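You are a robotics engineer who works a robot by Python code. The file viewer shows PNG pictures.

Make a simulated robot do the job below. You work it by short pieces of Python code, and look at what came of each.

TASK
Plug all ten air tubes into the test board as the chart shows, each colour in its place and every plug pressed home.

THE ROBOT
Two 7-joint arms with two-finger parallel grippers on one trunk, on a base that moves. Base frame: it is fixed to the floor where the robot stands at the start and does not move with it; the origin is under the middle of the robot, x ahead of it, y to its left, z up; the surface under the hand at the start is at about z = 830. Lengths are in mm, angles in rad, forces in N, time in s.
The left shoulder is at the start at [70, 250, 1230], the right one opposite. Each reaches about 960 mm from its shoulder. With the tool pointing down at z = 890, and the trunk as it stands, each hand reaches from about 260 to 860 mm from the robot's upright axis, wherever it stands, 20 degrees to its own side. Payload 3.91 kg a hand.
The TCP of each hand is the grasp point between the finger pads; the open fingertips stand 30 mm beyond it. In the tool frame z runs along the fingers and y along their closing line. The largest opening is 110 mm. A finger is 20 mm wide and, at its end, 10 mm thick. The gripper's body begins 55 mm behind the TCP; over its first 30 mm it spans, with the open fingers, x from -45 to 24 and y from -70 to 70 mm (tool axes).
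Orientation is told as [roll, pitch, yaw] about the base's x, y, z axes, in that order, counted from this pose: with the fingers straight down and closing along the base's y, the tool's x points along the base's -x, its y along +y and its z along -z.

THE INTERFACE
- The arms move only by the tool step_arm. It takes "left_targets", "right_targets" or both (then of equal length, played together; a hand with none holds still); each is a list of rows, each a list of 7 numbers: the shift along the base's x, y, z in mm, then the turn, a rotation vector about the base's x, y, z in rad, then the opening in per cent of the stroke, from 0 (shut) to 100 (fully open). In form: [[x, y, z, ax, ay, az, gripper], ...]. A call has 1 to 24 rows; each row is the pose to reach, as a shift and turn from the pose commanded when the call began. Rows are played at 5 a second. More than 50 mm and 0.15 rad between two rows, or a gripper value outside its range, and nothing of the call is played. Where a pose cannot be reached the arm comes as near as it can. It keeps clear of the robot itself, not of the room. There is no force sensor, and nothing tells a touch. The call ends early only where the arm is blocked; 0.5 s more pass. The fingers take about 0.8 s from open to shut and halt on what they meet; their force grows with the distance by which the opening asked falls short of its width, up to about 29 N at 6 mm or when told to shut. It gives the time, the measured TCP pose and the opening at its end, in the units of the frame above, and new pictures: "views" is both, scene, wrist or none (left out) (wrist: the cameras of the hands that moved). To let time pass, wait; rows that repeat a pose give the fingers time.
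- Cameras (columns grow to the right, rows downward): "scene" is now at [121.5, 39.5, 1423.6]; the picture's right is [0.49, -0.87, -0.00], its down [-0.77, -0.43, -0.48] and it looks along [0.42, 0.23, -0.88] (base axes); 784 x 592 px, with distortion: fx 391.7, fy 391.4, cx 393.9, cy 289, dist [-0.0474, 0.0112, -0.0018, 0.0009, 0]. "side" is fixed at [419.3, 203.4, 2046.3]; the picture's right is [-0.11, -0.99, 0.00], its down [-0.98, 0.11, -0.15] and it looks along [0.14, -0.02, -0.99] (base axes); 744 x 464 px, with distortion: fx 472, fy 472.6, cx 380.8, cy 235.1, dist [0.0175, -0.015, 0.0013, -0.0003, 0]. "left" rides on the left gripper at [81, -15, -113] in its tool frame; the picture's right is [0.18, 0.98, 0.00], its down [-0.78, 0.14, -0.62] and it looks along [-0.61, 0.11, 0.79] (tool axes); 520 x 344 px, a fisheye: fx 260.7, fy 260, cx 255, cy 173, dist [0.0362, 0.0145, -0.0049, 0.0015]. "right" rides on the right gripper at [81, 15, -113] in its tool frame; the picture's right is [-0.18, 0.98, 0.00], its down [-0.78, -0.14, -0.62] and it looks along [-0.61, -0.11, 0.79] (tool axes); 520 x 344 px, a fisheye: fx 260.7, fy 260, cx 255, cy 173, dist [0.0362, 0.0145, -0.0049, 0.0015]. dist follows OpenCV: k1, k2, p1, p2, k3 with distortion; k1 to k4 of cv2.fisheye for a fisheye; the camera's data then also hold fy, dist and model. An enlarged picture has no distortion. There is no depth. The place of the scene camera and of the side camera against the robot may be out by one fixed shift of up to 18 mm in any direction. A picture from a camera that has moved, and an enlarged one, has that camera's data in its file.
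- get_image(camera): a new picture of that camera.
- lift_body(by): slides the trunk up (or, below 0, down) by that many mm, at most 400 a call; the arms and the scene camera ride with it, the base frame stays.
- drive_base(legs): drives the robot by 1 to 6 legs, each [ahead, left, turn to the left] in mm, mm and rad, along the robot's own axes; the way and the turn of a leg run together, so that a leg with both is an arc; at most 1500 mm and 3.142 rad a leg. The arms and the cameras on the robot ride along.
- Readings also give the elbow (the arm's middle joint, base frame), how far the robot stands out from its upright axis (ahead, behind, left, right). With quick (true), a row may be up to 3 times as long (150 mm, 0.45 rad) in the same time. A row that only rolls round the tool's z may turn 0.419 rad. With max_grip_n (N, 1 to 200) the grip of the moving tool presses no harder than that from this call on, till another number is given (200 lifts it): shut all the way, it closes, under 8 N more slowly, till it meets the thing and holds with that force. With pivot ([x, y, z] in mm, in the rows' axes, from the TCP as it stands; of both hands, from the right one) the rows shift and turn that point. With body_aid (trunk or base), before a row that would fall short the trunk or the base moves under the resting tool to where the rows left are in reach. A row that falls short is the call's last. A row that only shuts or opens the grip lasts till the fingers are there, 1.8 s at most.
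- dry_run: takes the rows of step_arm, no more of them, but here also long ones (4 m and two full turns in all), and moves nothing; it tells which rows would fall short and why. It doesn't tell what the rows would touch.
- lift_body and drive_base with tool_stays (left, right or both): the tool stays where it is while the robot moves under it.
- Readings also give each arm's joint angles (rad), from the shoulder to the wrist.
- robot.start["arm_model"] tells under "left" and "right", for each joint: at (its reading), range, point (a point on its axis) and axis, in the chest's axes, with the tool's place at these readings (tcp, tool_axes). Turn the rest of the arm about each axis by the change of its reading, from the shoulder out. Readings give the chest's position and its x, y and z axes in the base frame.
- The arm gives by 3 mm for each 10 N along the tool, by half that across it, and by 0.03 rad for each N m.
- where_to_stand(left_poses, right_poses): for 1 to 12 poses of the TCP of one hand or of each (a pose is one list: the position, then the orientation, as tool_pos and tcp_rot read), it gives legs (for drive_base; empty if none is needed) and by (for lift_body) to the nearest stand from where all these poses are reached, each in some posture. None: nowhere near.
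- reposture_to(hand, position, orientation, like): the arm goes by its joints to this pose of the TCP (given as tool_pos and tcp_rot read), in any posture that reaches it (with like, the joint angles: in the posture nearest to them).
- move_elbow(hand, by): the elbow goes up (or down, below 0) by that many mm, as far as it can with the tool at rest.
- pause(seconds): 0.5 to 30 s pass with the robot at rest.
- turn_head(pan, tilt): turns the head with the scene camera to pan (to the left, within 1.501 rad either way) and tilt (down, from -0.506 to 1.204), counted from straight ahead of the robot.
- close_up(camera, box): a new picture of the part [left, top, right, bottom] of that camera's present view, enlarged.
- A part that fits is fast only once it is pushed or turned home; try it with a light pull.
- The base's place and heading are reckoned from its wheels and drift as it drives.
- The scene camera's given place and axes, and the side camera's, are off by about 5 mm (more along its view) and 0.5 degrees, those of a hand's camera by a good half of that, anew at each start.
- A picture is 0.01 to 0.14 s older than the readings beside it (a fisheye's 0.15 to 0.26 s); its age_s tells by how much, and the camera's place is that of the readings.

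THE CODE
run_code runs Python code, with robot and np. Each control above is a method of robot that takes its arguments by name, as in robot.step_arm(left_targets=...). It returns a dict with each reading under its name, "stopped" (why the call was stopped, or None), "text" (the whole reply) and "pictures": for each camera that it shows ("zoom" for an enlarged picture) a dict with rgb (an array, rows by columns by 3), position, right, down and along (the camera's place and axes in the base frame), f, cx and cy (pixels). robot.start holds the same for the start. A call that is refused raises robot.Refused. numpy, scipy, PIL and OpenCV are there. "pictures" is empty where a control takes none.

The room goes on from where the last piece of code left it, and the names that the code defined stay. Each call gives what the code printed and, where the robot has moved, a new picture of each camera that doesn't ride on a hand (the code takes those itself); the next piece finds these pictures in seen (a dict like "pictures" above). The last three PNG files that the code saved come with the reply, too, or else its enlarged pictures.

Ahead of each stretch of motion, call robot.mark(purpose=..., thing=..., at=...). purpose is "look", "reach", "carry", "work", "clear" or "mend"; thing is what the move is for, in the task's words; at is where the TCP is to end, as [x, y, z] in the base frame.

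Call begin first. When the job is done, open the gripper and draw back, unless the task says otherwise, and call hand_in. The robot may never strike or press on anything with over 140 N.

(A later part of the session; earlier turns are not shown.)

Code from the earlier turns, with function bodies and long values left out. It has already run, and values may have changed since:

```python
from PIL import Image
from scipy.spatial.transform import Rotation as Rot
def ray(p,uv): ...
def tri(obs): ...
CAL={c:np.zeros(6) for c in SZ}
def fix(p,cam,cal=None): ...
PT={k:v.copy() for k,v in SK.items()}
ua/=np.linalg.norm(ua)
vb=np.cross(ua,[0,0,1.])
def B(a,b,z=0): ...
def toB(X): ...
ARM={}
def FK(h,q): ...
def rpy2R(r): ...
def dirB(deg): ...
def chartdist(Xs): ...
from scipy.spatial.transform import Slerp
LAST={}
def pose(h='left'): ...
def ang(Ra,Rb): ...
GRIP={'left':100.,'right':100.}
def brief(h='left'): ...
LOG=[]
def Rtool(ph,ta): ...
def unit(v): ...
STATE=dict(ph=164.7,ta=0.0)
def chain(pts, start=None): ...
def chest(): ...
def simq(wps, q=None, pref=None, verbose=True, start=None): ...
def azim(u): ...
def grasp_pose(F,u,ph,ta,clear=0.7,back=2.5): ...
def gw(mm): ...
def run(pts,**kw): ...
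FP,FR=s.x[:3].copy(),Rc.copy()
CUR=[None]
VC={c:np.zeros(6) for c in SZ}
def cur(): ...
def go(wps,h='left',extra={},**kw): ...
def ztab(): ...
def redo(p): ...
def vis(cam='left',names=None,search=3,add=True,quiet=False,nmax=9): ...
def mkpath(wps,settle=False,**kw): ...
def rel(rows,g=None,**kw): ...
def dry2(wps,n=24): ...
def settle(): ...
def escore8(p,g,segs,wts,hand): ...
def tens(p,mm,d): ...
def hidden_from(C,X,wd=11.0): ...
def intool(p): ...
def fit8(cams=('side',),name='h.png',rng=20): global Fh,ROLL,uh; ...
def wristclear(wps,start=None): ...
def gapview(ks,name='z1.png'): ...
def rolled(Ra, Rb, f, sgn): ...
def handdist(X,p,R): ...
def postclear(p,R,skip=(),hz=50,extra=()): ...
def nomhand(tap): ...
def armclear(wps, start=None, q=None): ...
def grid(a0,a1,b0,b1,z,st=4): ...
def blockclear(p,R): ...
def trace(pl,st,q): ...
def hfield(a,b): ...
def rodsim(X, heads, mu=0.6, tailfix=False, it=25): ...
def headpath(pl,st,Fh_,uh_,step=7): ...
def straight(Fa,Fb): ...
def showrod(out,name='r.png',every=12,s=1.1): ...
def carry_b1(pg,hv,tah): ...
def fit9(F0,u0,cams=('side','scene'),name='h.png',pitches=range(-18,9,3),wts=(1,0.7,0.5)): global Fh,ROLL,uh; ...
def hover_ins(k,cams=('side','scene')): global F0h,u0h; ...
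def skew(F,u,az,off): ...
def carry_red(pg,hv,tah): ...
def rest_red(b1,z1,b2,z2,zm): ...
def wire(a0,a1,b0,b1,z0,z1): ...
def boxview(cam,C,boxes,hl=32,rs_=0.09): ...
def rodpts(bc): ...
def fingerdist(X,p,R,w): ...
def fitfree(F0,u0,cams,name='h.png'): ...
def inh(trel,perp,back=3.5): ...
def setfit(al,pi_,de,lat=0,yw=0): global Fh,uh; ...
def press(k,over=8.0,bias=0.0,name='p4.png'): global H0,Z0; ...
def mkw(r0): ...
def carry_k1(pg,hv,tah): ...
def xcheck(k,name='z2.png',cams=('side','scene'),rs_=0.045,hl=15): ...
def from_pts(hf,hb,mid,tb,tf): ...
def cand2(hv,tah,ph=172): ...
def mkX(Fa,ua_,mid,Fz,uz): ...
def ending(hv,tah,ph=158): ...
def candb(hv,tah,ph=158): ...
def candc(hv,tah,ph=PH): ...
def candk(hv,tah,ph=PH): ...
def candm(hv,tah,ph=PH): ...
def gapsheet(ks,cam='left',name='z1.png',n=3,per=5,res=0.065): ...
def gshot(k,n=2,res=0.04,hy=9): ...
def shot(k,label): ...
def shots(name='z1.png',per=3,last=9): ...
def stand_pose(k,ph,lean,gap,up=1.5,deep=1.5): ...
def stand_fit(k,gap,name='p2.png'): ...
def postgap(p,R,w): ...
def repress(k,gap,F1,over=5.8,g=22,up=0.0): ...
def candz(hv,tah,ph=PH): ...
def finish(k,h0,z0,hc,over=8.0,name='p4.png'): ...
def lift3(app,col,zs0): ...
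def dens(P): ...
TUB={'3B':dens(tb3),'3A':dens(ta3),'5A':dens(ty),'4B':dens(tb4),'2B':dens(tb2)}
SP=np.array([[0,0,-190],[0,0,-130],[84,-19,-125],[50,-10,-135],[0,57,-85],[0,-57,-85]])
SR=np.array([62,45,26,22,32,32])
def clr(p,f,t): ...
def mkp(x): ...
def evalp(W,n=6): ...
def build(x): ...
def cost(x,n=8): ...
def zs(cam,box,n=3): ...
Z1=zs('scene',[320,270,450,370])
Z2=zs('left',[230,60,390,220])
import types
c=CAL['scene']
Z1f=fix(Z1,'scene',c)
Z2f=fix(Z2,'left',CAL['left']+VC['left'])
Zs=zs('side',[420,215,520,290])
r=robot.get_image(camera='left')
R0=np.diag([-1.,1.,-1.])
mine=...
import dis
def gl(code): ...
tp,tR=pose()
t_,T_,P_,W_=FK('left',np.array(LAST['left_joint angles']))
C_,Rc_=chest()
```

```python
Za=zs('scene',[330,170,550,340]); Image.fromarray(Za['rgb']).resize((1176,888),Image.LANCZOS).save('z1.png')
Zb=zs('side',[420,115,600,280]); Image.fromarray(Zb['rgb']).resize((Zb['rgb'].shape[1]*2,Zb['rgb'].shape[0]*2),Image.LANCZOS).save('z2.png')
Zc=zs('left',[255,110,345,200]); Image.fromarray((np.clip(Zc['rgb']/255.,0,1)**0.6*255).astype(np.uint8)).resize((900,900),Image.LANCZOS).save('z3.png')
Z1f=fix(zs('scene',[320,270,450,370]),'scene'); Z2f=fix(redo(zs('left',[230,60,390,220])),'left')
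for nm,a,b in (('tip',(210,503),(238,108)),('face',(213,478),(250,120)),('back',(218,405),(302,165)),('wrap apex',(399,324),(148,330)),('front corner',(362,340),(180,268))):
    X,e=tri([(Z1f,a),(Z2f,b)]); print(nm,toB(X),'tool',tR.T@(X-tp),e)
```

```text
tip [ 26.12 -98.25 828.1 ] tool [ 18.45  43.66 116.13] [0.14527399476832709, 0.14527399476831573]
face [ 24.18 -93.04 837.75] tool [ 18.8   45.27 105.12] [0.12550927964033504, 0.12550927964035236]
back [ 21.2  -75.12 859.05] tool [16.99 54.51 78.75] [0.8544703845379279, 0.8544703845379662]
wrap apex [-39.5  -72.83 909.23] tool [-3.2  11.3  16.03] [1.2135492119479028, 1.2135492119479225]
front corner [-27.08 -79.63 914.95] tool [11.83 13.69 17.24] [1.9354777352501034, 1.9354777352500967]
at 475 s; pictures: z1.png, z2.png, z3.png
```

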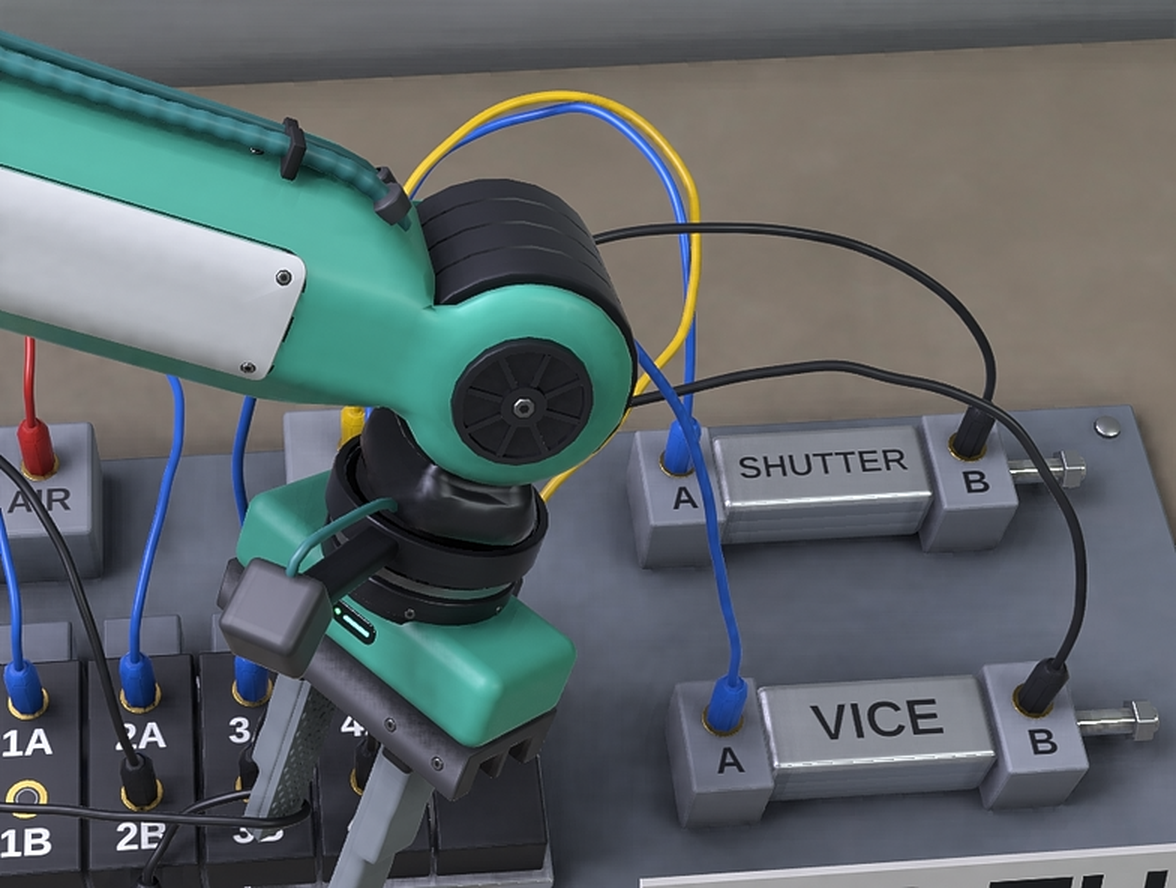

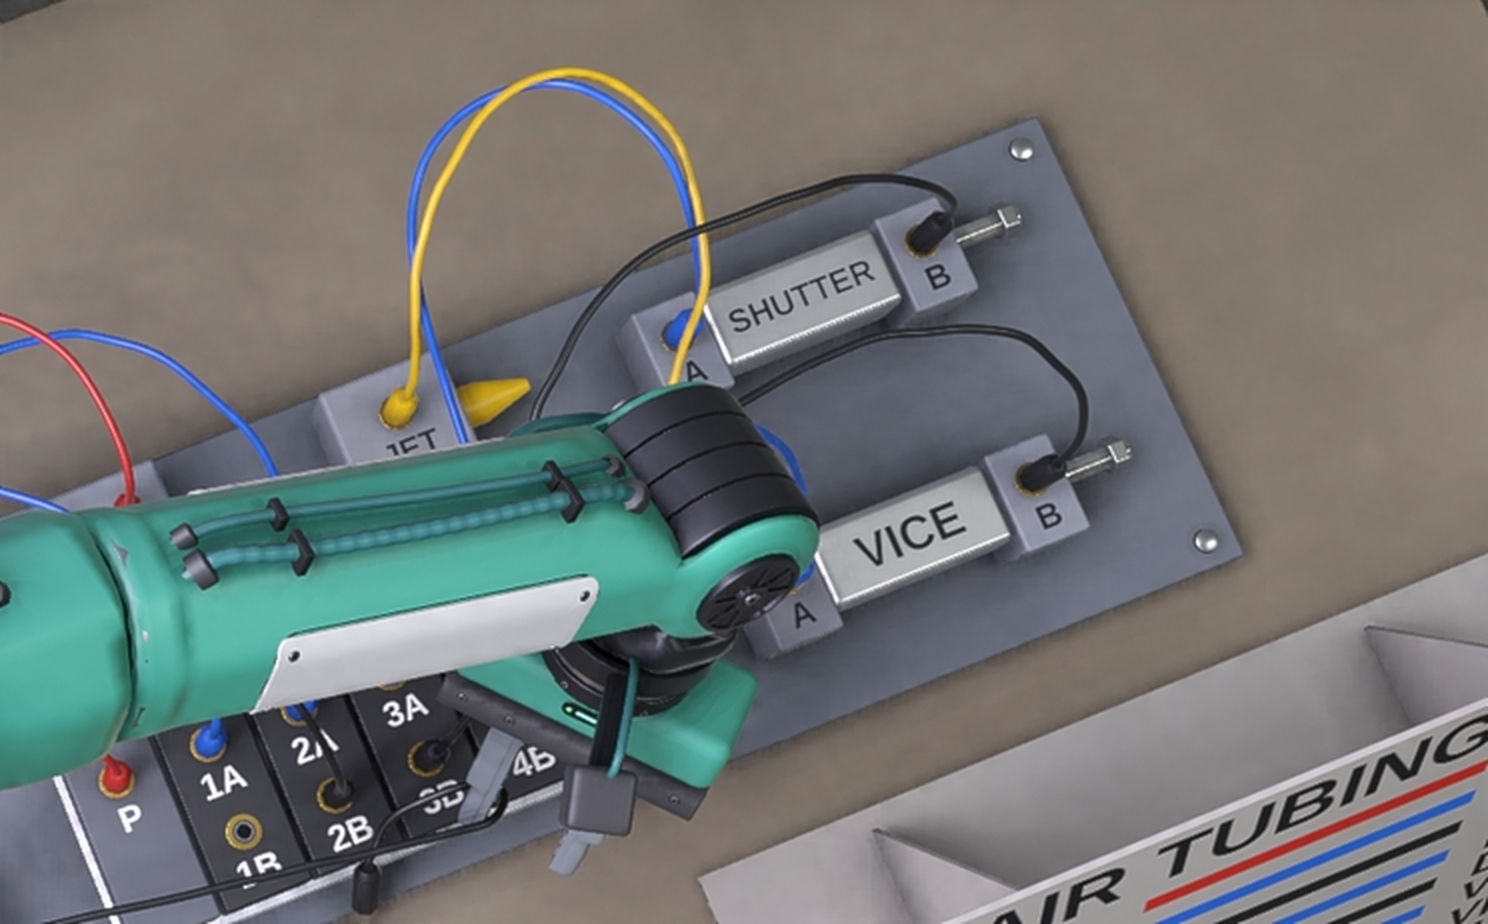

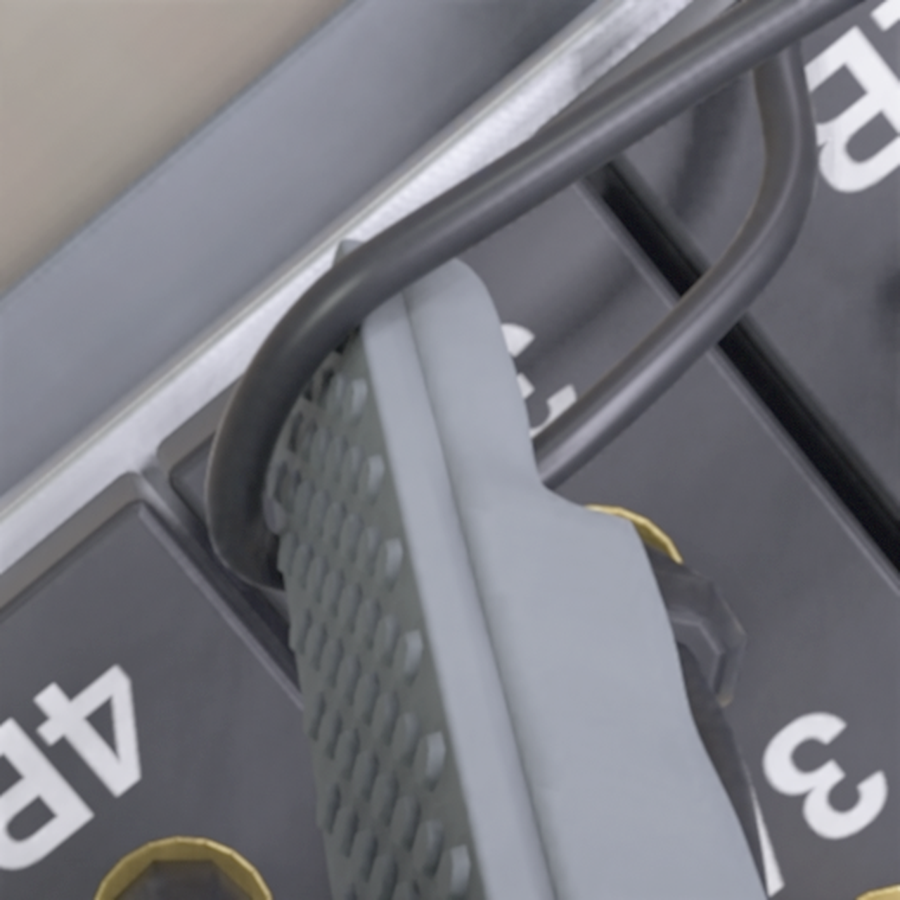

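```python
print(ARM['left']['rng'].T, LAST['chest position'])
np.set_printoptions(precision=2)
tp,tR=pose()
qnow=np.array(LAST['left_joint angles'])
def simto(wps,q,st):
    q,mm,wo=simq(wps,q=q,start=st,verbose=False); C,Rc=chest(); P=FK('left',q)[2]
    return q,'q %s margin %.2f j%d worst %.0f elbow %s wrist %s'%(np.round(q,2),mm.min(),mm.argmin()+1,wo,np.round(toB(C+Rc@P[3])),np.round(toB(C+Rc@P[5])))
st=(B(60,-170,925),110,0,0)
q1,s=simto([(st[0],Rtool(st[1],st[2]),0)],qnow,(tp,tR)); print(s)
for (a_,b_,d_) in [(50,-190,200),(50,-190,220),(50,-190,240),(50,-190,260),(150,-240,190),(150,-240,210),(150,-240,230),(220,-250,180),(220,-250,200)]:
    F_=B(a_,b_,ztab()+6); pk=grasp_pose(F_,dirB(d_),d_,45)
    pl=[(pk+[0,0,45]-20*dirB(d_),d_,40,0),(pk,d_,45,0)]
    q2,s=simto(chain(pl,start=st),q1,(st[0],Rtool(st[1],st[2]))); print((a_,b_,d_),s)
```

```text
[[-1.15 -0.4  -2.57  0.03 -2.86 -2.01 -3.  ]
 [ 2.97  2.57  2.57  2.51  2.86  2.01  3.  ]] [94.4, -103.7, 1380.9]
q [ 1.17  0.7  -2.1   2.27  0.79 -1.24  0.84] margin 0.24 j4 worst 0 elbow [ 371.  -19. 1249.] wrist [  60. -170. 1115.]
(50, -190, 200) q [ 0.83  0.79 -1.74  1.75  1.77 -1.04  1.33] margin 0.25 j4 worst 0 elbow [ 416.  -81. 1182.] wrist [106. -35. 984.]
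(50, -190, 220) q [ 0.74  0.91 -1.69  1.84  1.76 -0.8   1.51] margin 0.25 j4 worst 0 elbow [ 460. -114. 1190.] wrist [156. -63. 984.]
(50, -190, 240) q [ 0.64  1.01 -1.68  1.93  1.65 -0.51  1.78] margin 0.25 j4 worst 0 elbow [ 493. -144. 1199.] wrist [ 193. -107.  984.]
(50, -190, 260) q [ 0.51  1.07 -1.65  2.02  1.08 -0.25  2.48] margin 0.25 j4 worst 0 elbow [ 514. -174. 1199.] wrist [ 213. -161.  984.]
(150, -240, 190) q [ 0.87  0.95 -1.89  1.87  1.71 -1.04  1.16] margin 0.25 j4 worst 0 elbow [ 466. -101. 1217.] wrist [179. -77. 984.]
(150, -240, 210) q [ 0.78  1.08 -1.85  1.91  1.78 -0.82  1.26] margin 0.24 j4 worst 0 elbow [ 505. -135. 1232.] wrist [233. -97. 984.]
(150, -240, 230) q [ 0.68  1.18 -1.83  1.96  1.86 -0.56  1.35] margin 0.24 j4 worst 0 elbow [ 534. -167. 1248.] wrist [ 277. -134.  984.]
(220, -250, 180) q [ 0.92  1.02 -2.    1.89  1.67 -1.1   0.99] margin 0.24 j4 worst 0 elbow [ 486. -107. 1241.] wrist [220. -85. 984.]
(220, -250, 200) q [ 0.86  1.15 -1.96  1.89  1.8  -0.91  1.04] margin 0.24 j4 worst 0 elbow [ 521. -141. 1259.] wrist [276. -95. 984.]
at 475 s; pictures: none, as the robot has not moved
```

```python
assert np.allclose(R0,np.diag([-1,1,-1]))
tp,tR=pose()
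robot.mark(purpose='mend',thing='black 1B tube, hooked on the finger: hold it to lay its plug down',at=list(map(float,tp+5*ua)))
rel([2.5*ua,5*ua,5*ua],g=gw(1.0)); settle(); brief()
Zc=zs('left',[215,90,345,220]); Image.fromarray((np.clip(Zc['rgb']/255.,0,1)**0.6*255).astype(np.uint8)).resize((800,800),Image.LANCZOS).save('z2.png')
Za=zs('scene',[320,270,450,370]); Image.fromarray(Za['rgb']).save('z1.png')
```

```text
t 475.9 left [500.2, -24.1, 926.3] [-0.125, 0.489, -0.654] w 2.7 q [1.201, 0.368, -1.871, 1.658, 1.585, -1.478, 0.696] elbow [511.0, 273.7, 1240.5] chest [94.4, -103.2, 1380.9]
t 476.4 left [500.1, -23.9, 926.3] [-0.125, 0.489, -0.654] w 2.7 q [1.201, 0.368, -1.871, 1.66, 1.585, -1.478, 0.696] elbow [511.0, 273.7, 1240.5] chest [95.2, -103.6, 1381.4]
at 476 s; pictures: scene, side, z2.png, z1.png
```

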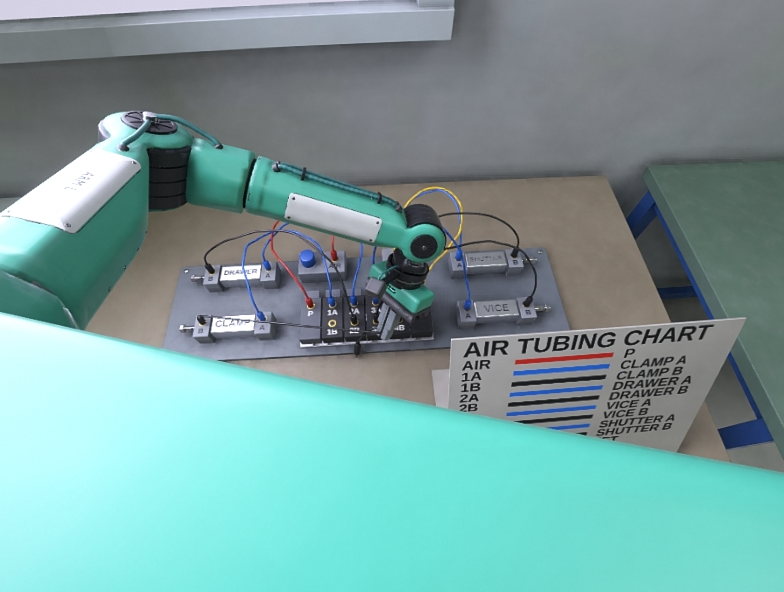

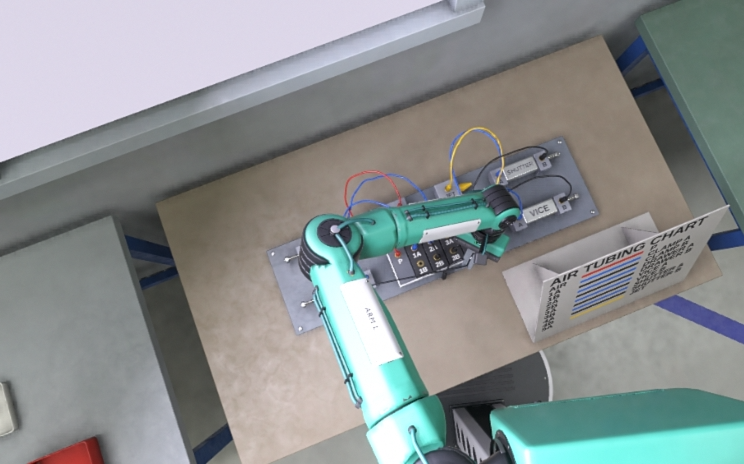

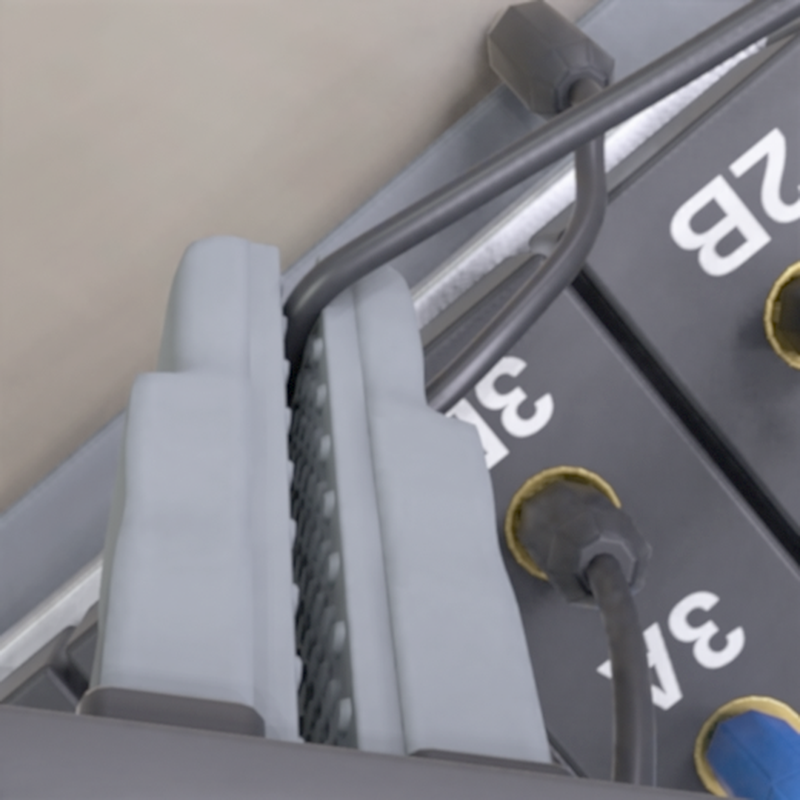

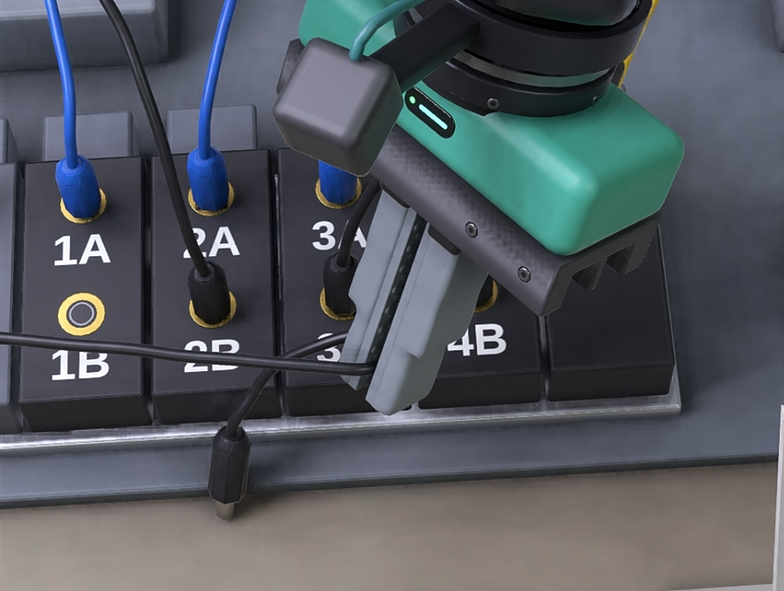

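```python
tp,tR=pose(); TOPC=PT['CLB']+[0,0,30]; PIN=np.array([10,0,18.])
print('tether now',np.linalg.norm(tp+tR@PIN-TOPC))
print({k:(np.round(toB(v[0])),np.round(toB(v[len(v)//4])),len(v)) for k,v in TUB.items()})
def chk(wps,st=None,step=8):
    p_,R_=pose() if st is None else st
    path=mkpath([(p_,R_,0)]+wps,vmax=step,wmax=0.04,ease=(1,1))
    for p,R,g in [(p_,R_,0)]+path:
        print(np.round(toB(p)),'tether %.0f'%np.linalg.norm(p+R@PIN-TOPC),{k:round(float(handdist(v,p,R).min()-2)) for k,v in TUB.items()},'post',postgap(p,R,3),'chart %.0f'%(chartdist(SP@R.T+p)-SR).min(),'tip z %.0f'%min((p+R@np.array([x,0,30.]))[2] for x in (-10,10)))
Rmid=Slerp([0,1],Rot.from_matrix([tR,Rtool(95,15)]))(0.5).as_matrix()
g1=GRIP['left']
way=[(B(-20,-118,930),Rmid,g1),(B(12,-160,940),Rtool(95,15),g1),(B(52,-205,948),Rtool(62,12),g1)]
chk(way,step=10); print(dry2(way)); simq(way)
```

```text
tether now 361.48123278711955
{'3B': (array([-22., -42., 893.]), array([-72., -21., 978.]), 48), '3A': (array([-22.,  -0., 893.]), array([ -40.,   11., 1043.]), 42), '5A': (array([-110.,   -0.,  893.]), array([-121.,   12.,  929.]), 24), '4B': (array([-66., -42., 893.]), array([-63., -19., 947.]), 24), '2B': (array([ 22., -42., 893.]), array([ 25., -34., 927.]), 18)}
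[-42. -77. 926.] tether 361 {'3B': -2, '3A': -2, '5A': 55, '4B': 9, '2B': 35} post (21.8, '3B') chart 88 tip z 895
[-39. -82. 927.] tether 359 {'3B': -2, '3A': -2, '5A': 60, '4B': 13, '2B': 36} post (24.4, '3B') chart 81 tip z 896
[-36. -87. 927.] tether 357 {'3B': 3, '3A': -2, '5A': 65, '4B': 17, '2B': 37} post (27.8, '3B') chart 75 tip z 896
[-34. -92. 928.] tether 355 {'3B': 7, '3A': -2, '5A': 71, '4B': 20, '2B': 39} post (31.7, '3B') chart 69 tip z 896
[-31. -97. 928.] tether 354 {'3B': 11, '3A': -2, '5A': 77, '4B': 24, '2B': 41} post (35.9, '3B') chart 64 tip z 897
[ -29. -102.  929.] tether 352 {'3B': 13, '3A': 5, '5A': 83, '4B': 28, '2B': 43} post (40.4, '3B') chart 59 tip z 897
[ -26. -107.  929.] tether 350 {'3B': 16, '3A': 15, '5A': 89, '4B': 32, '2B': 45} post (45.0, '3B') chart 55 tip z 898
[ -23. -112.  930.] tether 348 {'3B': 19, '3A': 24, '5A': 96, '4B': 35, '2B': 48} post (49.9, '3B') chart 52 tip z 898
[ -20. -117.  930.] tether 347 {'3B': 22, '3A': 34, '5A': 104, '4B': 40, '2B': 51} post (54.4, '3B') chart 49 tip z 899
[ -17. -122.  931.] tether 345 {'3B': 26, '3A': 42, '5A': 111, '4B': 44, '2B': 54} post (55.9, '3B') chart 43 tip z 900
[ -13. -127.  932.] tether 343 {'3B': 31, '3A': 49, '5A': 115, '4B': 49, '2B': 57} post (58.2, '3B') chart 38 tip z 901
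[  -9. -132.  933.] tether 340 {'3B': 37, '3A': 56, '5A': 120, '4B': 55, '2B': 61} post (61.2, '3B') chart 34 tip z 902
[  -5. -137.  935.] tether 338 {'3B': 43, '3A': 63, '5A': 126, '4B': 61, '2B': 65} post (64.9, '3B') chart 31 tip z 903
[  -2. -142.  936.] tether 336 {'3B': 49, '3A': 70, '5A': 132, '4B': 67, '2B': 69} post (69.0, '3B') chart 29 tip z 904
[   2. -147.  937.] tether 334 {'3B': 56, '3A': 78, '5A': 137, '4B': 74, '2B': 73} post (73.7, '3B') chart 29 tip z 905
[   6. -152.  938.] tether 333 {'3B': 62, '3A': 85, '5A': 143, '4B': 80, '2B': 77} post (78.3, '3B') chart 30 tip z 906
[   9. -156.  939.] tether 331 {'3B': 68, '3A': 91, '5A': 148, '4B': 86, '2B': 81} post (82.8, '3B') chart 32 tip z 907
[  13. -161.  940.] tether 330 {'3B': 74, '3A': 97, '5A': 153, '4B': 91, '2B': 85} post (87.1, '3B') chart 35 tip z 908
[  16. -164.  941.] tether 328 {'3B': 79, '3A': 102, '5A': 158, '4B': 96, '2B': 89} post (91.1, '3B') chart 38 tip z 909
[  19. -168.  941.] tether 327 {'3B': 83, '3A': 107, '5A': 162, '4B': 101, '2B': 92} post (94.8, '3B') chart 41 tip z 910
[  22. -171.  942.] tether 326 {'3B': 87, '3A': 112, '5A': 165, '4B': 105, '2B': 95} post (98.3, '3B') chart 44 tip z 910
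[  24. -174.  942.] tether 324 {'3B': 92, '3A': 117, '5A': 169, '4B': 109, '2B': 98} post (101.9, '3B') chart 47 tip z 911
[  27. -177.  943.] tether 323 {'3B': 96, '3A': 121, '5A': 173, '4B': 114, '2B': 101} post (105.7, '3B') chart 51 tip z 912
[  30. -180.  944.] tether 322 {'3B': 101, '3A': 126, '5A': 177, '4B': 118, '2B': 103} post (109.6, '3B') chart 55 tip z 912
[  33. -183.  944.] tether 321 {'3B': 106, '3A': 130, '5A': 181, '4B': 123, '2B': 106} post (113.7, '3B') chart 59 tip z 913
[  35. -186.  945.] tether 320 {'3B': 111, '3A': 135, '5A': 186, '4B': 128, '2B': 109} post (117.4, '2B') chart 64 tip z 913
[  38. -189.  945.] tether 319 {'3B': 116, '3A': 139, '5A': 190, '4B': 133, '2B': 112} post (120.2, '2B') chart 68 tip z 914
[  41. -193.  946.] tether 319 {'3B': 121, '3A': 143, '5A': 195, '4B': 138, '2B': 115} post (123.1, '2B') chart 73 tip z 914
[  44. -196.  946.] tether 318 {'3B': 126, '3A': 146, '5A': 200, '4B': 143, '2B': 118} post (125.9, '2B') chart 78 tip z 915
[  46. -199.  947.] tether 317 {'3B': 131, '3A': 150, '5A': 205, '4B': 149, '2B': 122} post (128.9, '2B') chart 83 tip z 915
[  49. -202.  947.] tether 317 {'3B': 136, '3A': 154, '5A': 210, '4B': 154, '2B': 125} post (131.9, '2B') chart 88 tip z 916
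[  52. -205.  948.] tether 316 {'3B': 141, '3A': 157, '5A': 215, '4B': 159, '2B': 129} post (135.1, '2B') chart 94 tip z 917
every row is in reach
sim q [ 1.25  0.45 -2.2   2.33  0.86 -1.47  0.29] margins [1.69 0.78 0.37 0.19 1.31 0.53 2.33] worst 0.0 elbow [ 272.87   14.56 1257.03]
at 476 s; pictures: scene, side
```

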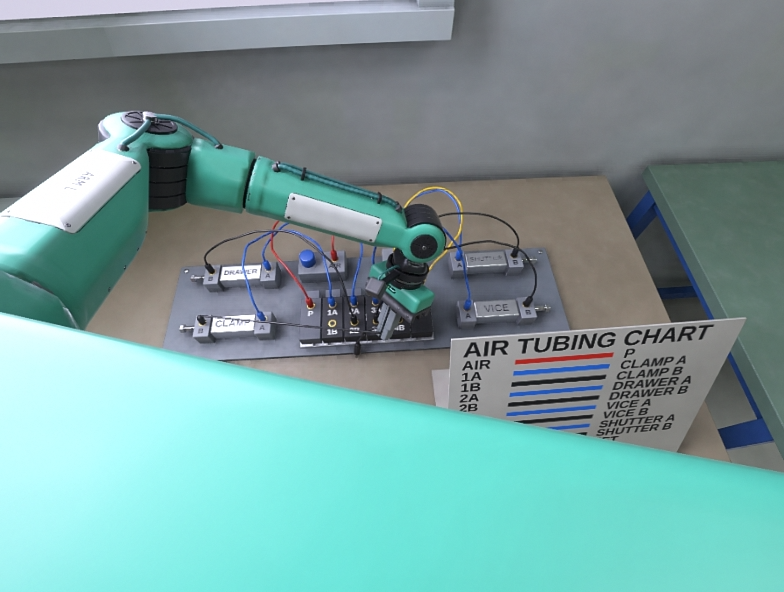

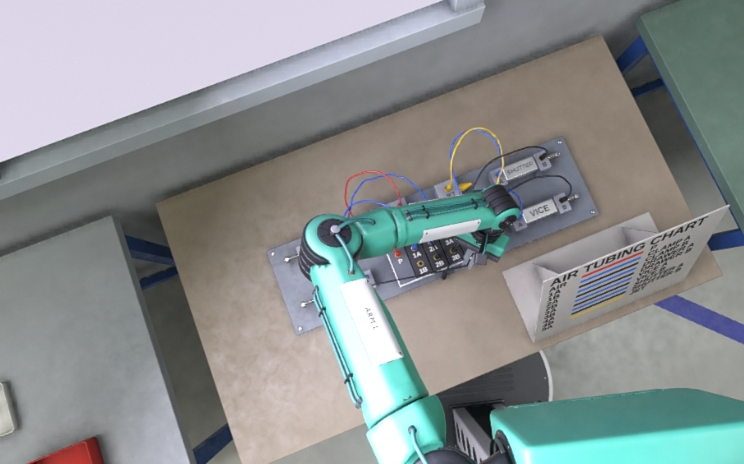

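```python
tp,tR=pose(); Rmid=Slerp([0,1],Rot.from_matrix([tR,Rtool(90,15)]))(0.42).as_matrix()
way=[(B(-12,-117,931),Rmid,g1),(B(30,-163,942),Rtool(90,15),g1),(B(52,-195,948),Rtool(66,14),g1)]
path_=mkpath([(tp,tR,0)]+way,vmax=8,wmax=0.04,ease=(1,1))
print('chart',min((chartdist(SP@R.T+p)-SR).min() for p,R,_ in path_),'tether',max(np.linalg.norm(p+R@PIN-TOPC) for p,R,_ in path_))
robot.mark(purpose='mend',thing='black 1B tube: carry its loose plug out over the free table',at=list(map(float,way[-1][0])))
ok=go(way,vmax=16,wmax=0.1,settle=True); settle()
if ok: STATE['ph'],STATE['ta']=66,14
print(ok,toB(pose()[0]),np.degrees(ang(pose()[1],Rtool(66,14))))
Za=zs('scene',[230,290,430,440]); Image.fromarray(Za['rgb']).save('z1.png')
Zb=zs('side',[330,220,510,350]); Image.fromarray(Zb['rgb']).save('z2.png')
im=robot.get_image(camera='left')['pictures']['left']['rgb']; Image.fromarray(im).resize((1040,688),Image.LANCZOS).save('p1.png')
```

```text
chart 37.76364406683534 tether 358.25256701534187
err [ 0.47 -4.47  0.5 ] [-3.45  6.39 14.6 ]
t 479.8 left [362.0, 30.9, 948.5] [-0.006, 0.24, -1.71] w 2.6 q [1.302, 0.401, -2.224, 2.299, 0.937, -1.449, 0.377] elbow [517.4, 289.7, 1270.6] chest [95.9, -104.9, 1382.2]
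True [  50.17 -196.16  948.6 ] 0.7783584759223274
at 480 s; pictures: scene, side, z1.png, z2.png, p1.png
```

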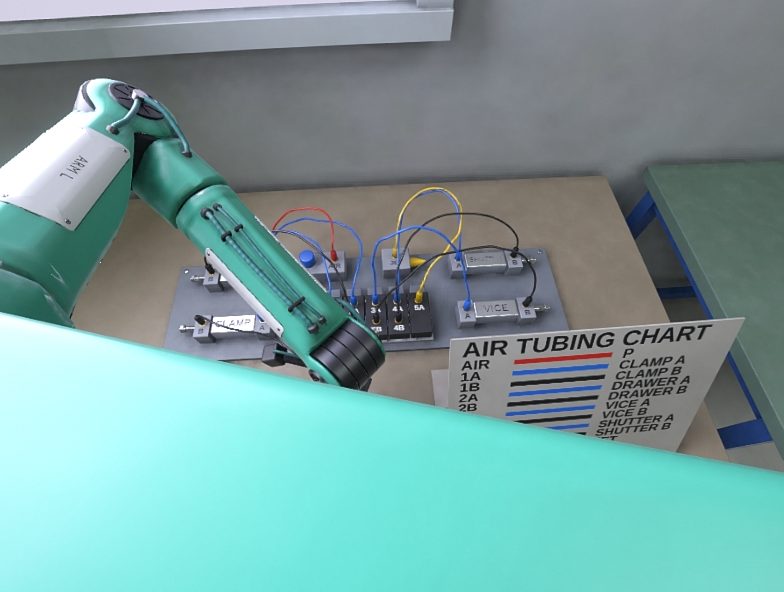

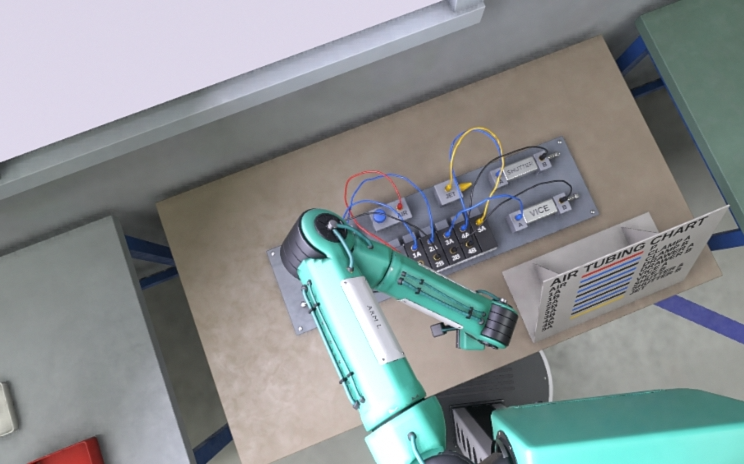

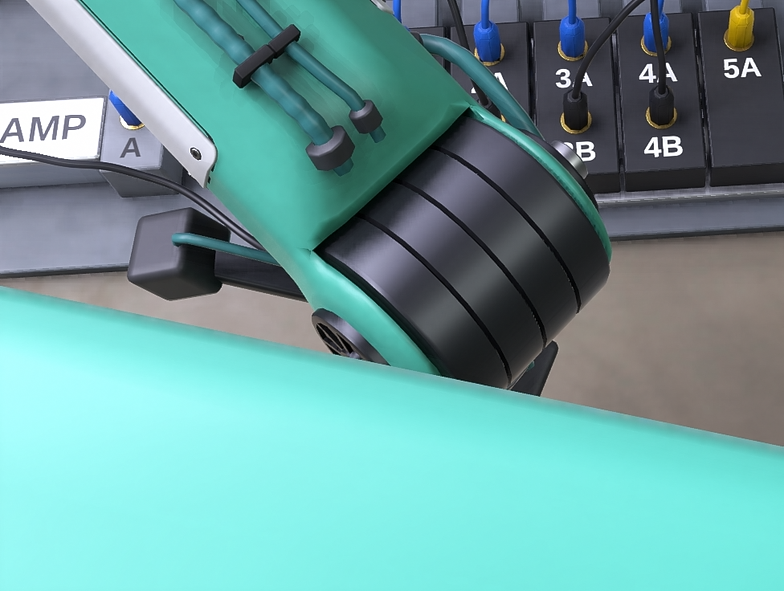

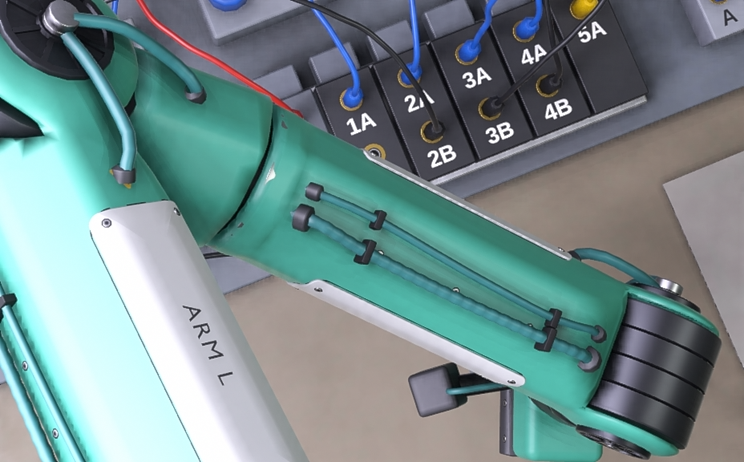

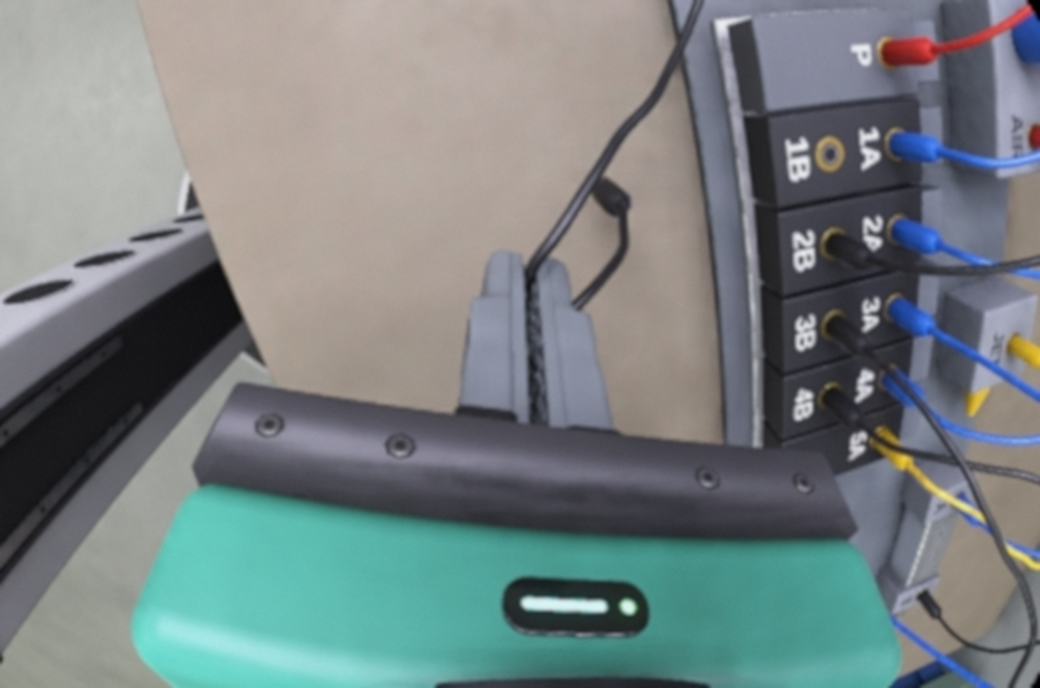

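```python
Zc=zs('left',[260,70,350,160]); Image.fromarray((np.clip(Zc['rgb']/255.,0,1)**0.7*255).astype(np.uint8)).resize((1040,1040),Image.LANCZOS).save('z1.png')
print(Zc['rgb'].shape,Zc['f']); Zcf=fix(redo(Zc),'left')
```

```text
(520, 520, 3) 1357.9
at 480 s; pictures: z1.png
```

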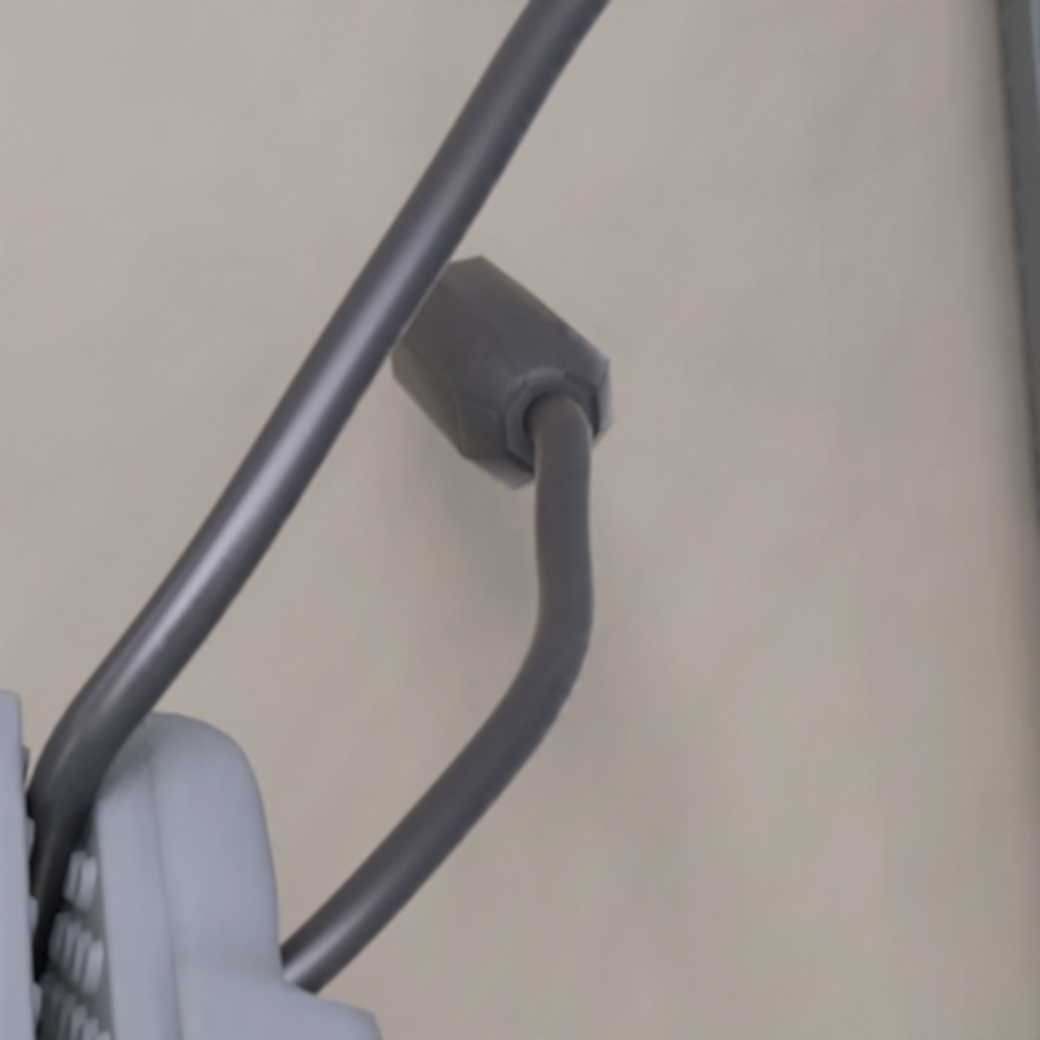

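```python
tp,tR=pose()
Xb=Zcf['position']+207*ray(Zcf,(277,210)); Xf=Zcf['position']+233*ray(Zcf,(227,160)); u_=unit(Xf-Xb)
print('back',toB(Xb),tR.T@(Xb-tp),'face',toB(Xf),tR.T@(Xf-tp),np.linalg.norm(Xf-Xb),'az',azim(u_),'pitch',np.degrees(np.arcsin(u_[2])),'tip',toB(Xf+12*u_))
for px,d_ in (((283,305),195),((240,395),187),((152,487),180),((290,0),168),((120,270),160)):
    X=Zcf['position']+d_*ray(Zcf,px); print(px,np.round(toB(X)),np.round(tR.T@(X-tp)))
TB=tR.T@(Xb-tp)
for (a_,b_,z_,f_,t_) in [(50,-196,948,66,14),(62,-222,946,42,-6),(75,-240,936,20,-22),(100,-212,905,14,-8),(125,-178,880,12,8)]:
    p=B(a_,b_,z_); R=Rtool(f_,t_); print((a_,b_,z_),'back if rigid',np.round(toB(p+R@TB)),'pinch',np.round(toB(p+R@[0,0,17])),'cam',np.round(toB(p+R@FP)),'wrist d %.0f'%np.linalg.norm(toB(p-190*R[:,2])-[211,-362,1380]),'tether %.0f'%np.linalg.norm(p+R@PIN-TOPC),postclear(p,R))
pl=[(B(62,-222,946),42,-6,g1),(B(75,-240,936),20,-22,g1),(B(100,-212,905),14,-8,g1),(B(125,-178,880),12,8,g1)]
q=trace(pl,(tp,66,14,g1),np.array(LAST['left_joint angles']))
```

```text
back [  65.25 -149.79  882.25] [16.54 36.4  71.98] face [  68.98 -150.68  854.38] [13.13 34.14 99.81] 28.129832355672164 az 103.35988944088102 pitch -82.17134993436456 tip [  70.57 -151.06  842.5 ]
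(283, 305) [  56. -154.  896.] [10. 37. 56.]
(240, 395) [  48. -163.  906.] [ 1. 31. 44.]
(152, 487) [  41. -178.  914.] [-9. 21. 33.]
(290, 0) [  95. -152.  918.] [50. 22. 44.]
(120, 270) [  72. -177.  925.] [22.  8. 29.]
(50, -196, 948) back if rigid [  66. -149.  882.] pinch [  54. -194.  932.] cam [ 107. -192. 1080.] wrist d 352 tether 312 [(125, '1B', 2), (127, '2B', 0), (133, '3B', 0)]
(62, -222, 946) back if rigid [  41. -191.  873.] pinch [  61. -223.  929.] cam [ 140. -164. 1052.] wrist d 320 tether 322 [(140, '2B', 0), (143, '1B', 0), (149, '3B', 0)]
(75, -240, 936) back if rigid [  37. -238.  863.] pinch [  73. -246.  920.] cam [ 135. -133. 1011.] wrist d 346 tether 328 [(113, '1B', 4), (132, 'CLA', 4), (134, 'P', 4)]
(100, -212, 905) back if rigid [  66. -197.  831.] pinch [  99. -214.  888.] cam [ 143. -120. 1007.] wrist d 352 tether 287 [(108, '1B', 4), (114, 'CLA', 4), (122, 'P', 4)]
(125, -178, 880) back if rigid [  95. -145.  811.] pinch [ 125. -176.  863.] cam [ 158. -116. 1006.] wrist d 361 tether 245 [(107, '1B', 0), (107, 'CLA', 4), (115, '2B', 0)]
[  62. -222.  946.] 42 -6 q [ 1.2   0.69 -2.19  2.39  0.74 -1.17 -0.22] margin 0.12 j4 worst 0 elbow [ 366.  -14. 1259.] wrist [  75. -207. 1135.]
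[  75. -240.  936.] 20 -22 q [ 1.19  0.8  -2.18  2.31  1.05 -0.92 -0.91] margin 0.13 j4 worst 0 elbow [ 404.  -31. 1267.] wrist [  99. -173. 1112.]
[ 100. -212.  905.] 14 -8 q [ 1.11  0.81 -2.17  2.3   0.77 -1.1  -0.9 ] margin 0.20 j4 worst 0 elbow [ 411.  -43. 1247.] wrist [ 106. -186. 1093.]
[ 125. -178.  880.] 12 8 q [ 1.01  0.83 -2.16  2.27  0.45 -1.27 -0.85] margin 0.22 j4 worst 0 elbow [ 423.  -60. 1226.] wrist [ 120. -204. 1068.]
at 480 s; pictures: none, as the robot has not moved
```

```python
tp,tR=pose()
plA=[(B(78,-228,949),42,-16,g1),(B(102,-272,944),2,-24,g1)]
plB=[(B(108,-262,922),0,-22,g1),(B(122,-232,898),0,-12,g1),(B(146,-184,872),0,5,g1)]
q=trace(plA+plB,(tp,66,14,g1),np.array(LAST['left_joint angles']))
for p,f_,t_,_ in plA+plB:
    R=Rtool(f_,t_); print('back if rigid',np.round(toB(p+R@TB)),'cam',np.round(toB(p+R@FP)),'tether %.0f'%np.linalg.norm(p+R@PIN-TOPC),postclear(p,R))
print(dry2(chain(plA+plB)))
```

```text
[  78. -228.  949.] 42 -16 q [ 1.19  0.85 -2.18  2.4   0.81 -0.96 -0.4 ] margin 0.11 j4 worst 0 elbow [ 422.  -40. 1272.] wrist [ 113. -189. 1132.]
[ 102. -272.  944.] 2 -24 q [ 1.15  0.81 -2.18  2.36  1.08 -1.04 -1.2 ] margin 0.12 j4 worst 0 elbow [ 410.  -38. 1257.] wrist [ 105. -195. 1118.]
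[ 108. -262.  922.] 0 -22 q [ 1.11  0.81 -2.17  2.32  1.04 -1.05 -1.26] margin 0.17 j4 worst 0 elbow [ 413.  -44. 1248.] wrist [ 108. -191. 1098.]
[ 122. -232.  898.] 0 -12 q [ 1.06  0.86 -2.15  2.29  0.82 -1.1  -1.21] margin 0.20 j4 worst 0 elbow [ 430.  -58. 1241.] wrist [ 122. -192. 1084.]
[ 146. -184.  872.] 0 5 q [ 0.97  0.92 -2.14  2.26  0.44 -1.17 -1.13] margin 0.22 j4 worst 0 elbow [ 453.  -81. 1232.] wrist [ 146. -201. 1061.]
back if rigid [  48. -207.  875.] cam [ 168. -157. 1037.] tether 317 [(138, '1B', 0), (141, '2B', 0), (149, 'CLA', 4)]
back if rigid [  65. -285.  872.] cam [ 126. -149. 1015.] tether 332 [(126, '1B', 4), (145, '2B', 4), (146, 'CLA', 4)]
back if rigid [  72. -274.  849.] cam [ 127. -141.  997.] tether 320 [(110, '1B', 4), (130, 'CLA', 4), (132, '2B', 4)]
back if rigid [  86. -231.  824.] cam [ 141. -126.  993.] tether 286 [(102, '1B', 4), (109, 'CLA', 4), (123, 'P', 4)]
back if rigid [ 110. -161.  802.] cam [ 165. -110.  994.] tether 236 [(90, 'CLA', 4), (109, '1B', 4), (113, 'P', 4)]
every row is in reach
at 480 s; pictures: scene, side
```

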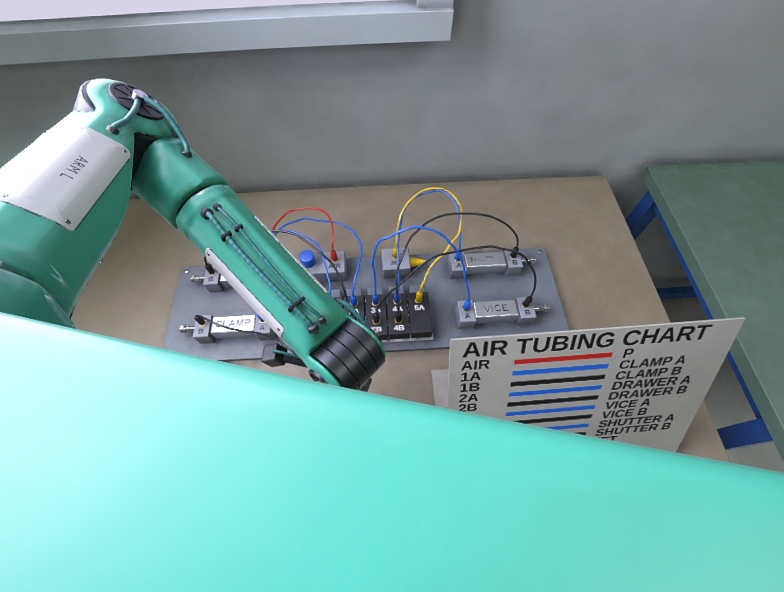

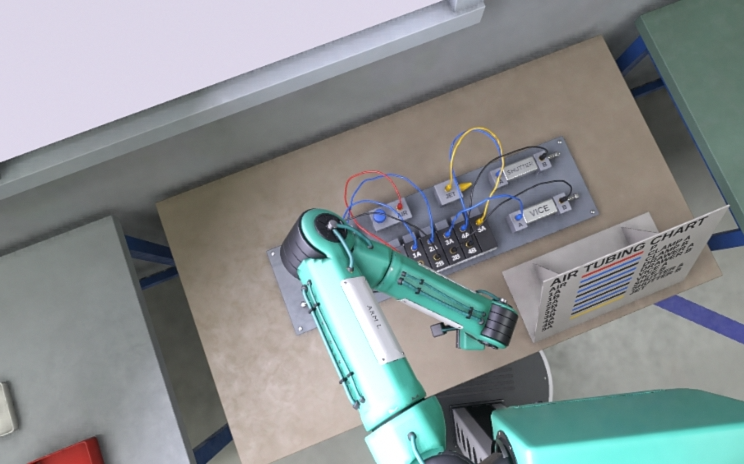

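```python
plA=[(B(76,-222,946),42,-18,g1),(B(102,-270,936),2,-25,g1)]
robot.mark(purpose='mend',thing='black 1B tube: lay its loose plug flat on the table',at=list(map(float,B(146,-184,872))))
ok=run(plA,vmax=18,wmax=0.13,settle=True); settle(); print(ok,toB(pose()[0]))
im=robot.get_image(camera='left')['pictures']['left']['rgb']; Image.fromarray(im).resize((1040,688),Image.LANCZOS).save('p1.png')
Zc=zs('left',[240,70,380,210]); Image.fromarray((np.clip(Zc['rgb']/255.,0,1)**0.7*255).astype(np.uint8)).resize((1040,1040),Image.LANCZOS).save('z1.png'); Zcf=fix(redo(Zc),'left'); print(Zc['f'])
```

```text
err [ 0.59 -1.16 -1.1 ] [ 3.03 -3.59  7.33]
t 483.6 left [276.6, 62.7, 934.9] [-0.002, -0.432, -2.832] w 2.6 q [1.15, 0.792, -2.182, 2.344, 1.096, -1.025, -1.203] elbow [422.4, 419.0, 1250.1] chest [94.1, -104.3, 1381.0]
True [ 100.83 -269.71  934.9 ]
863.5
at 484 s; pictures: scene, side, p1.png, z1.png
```

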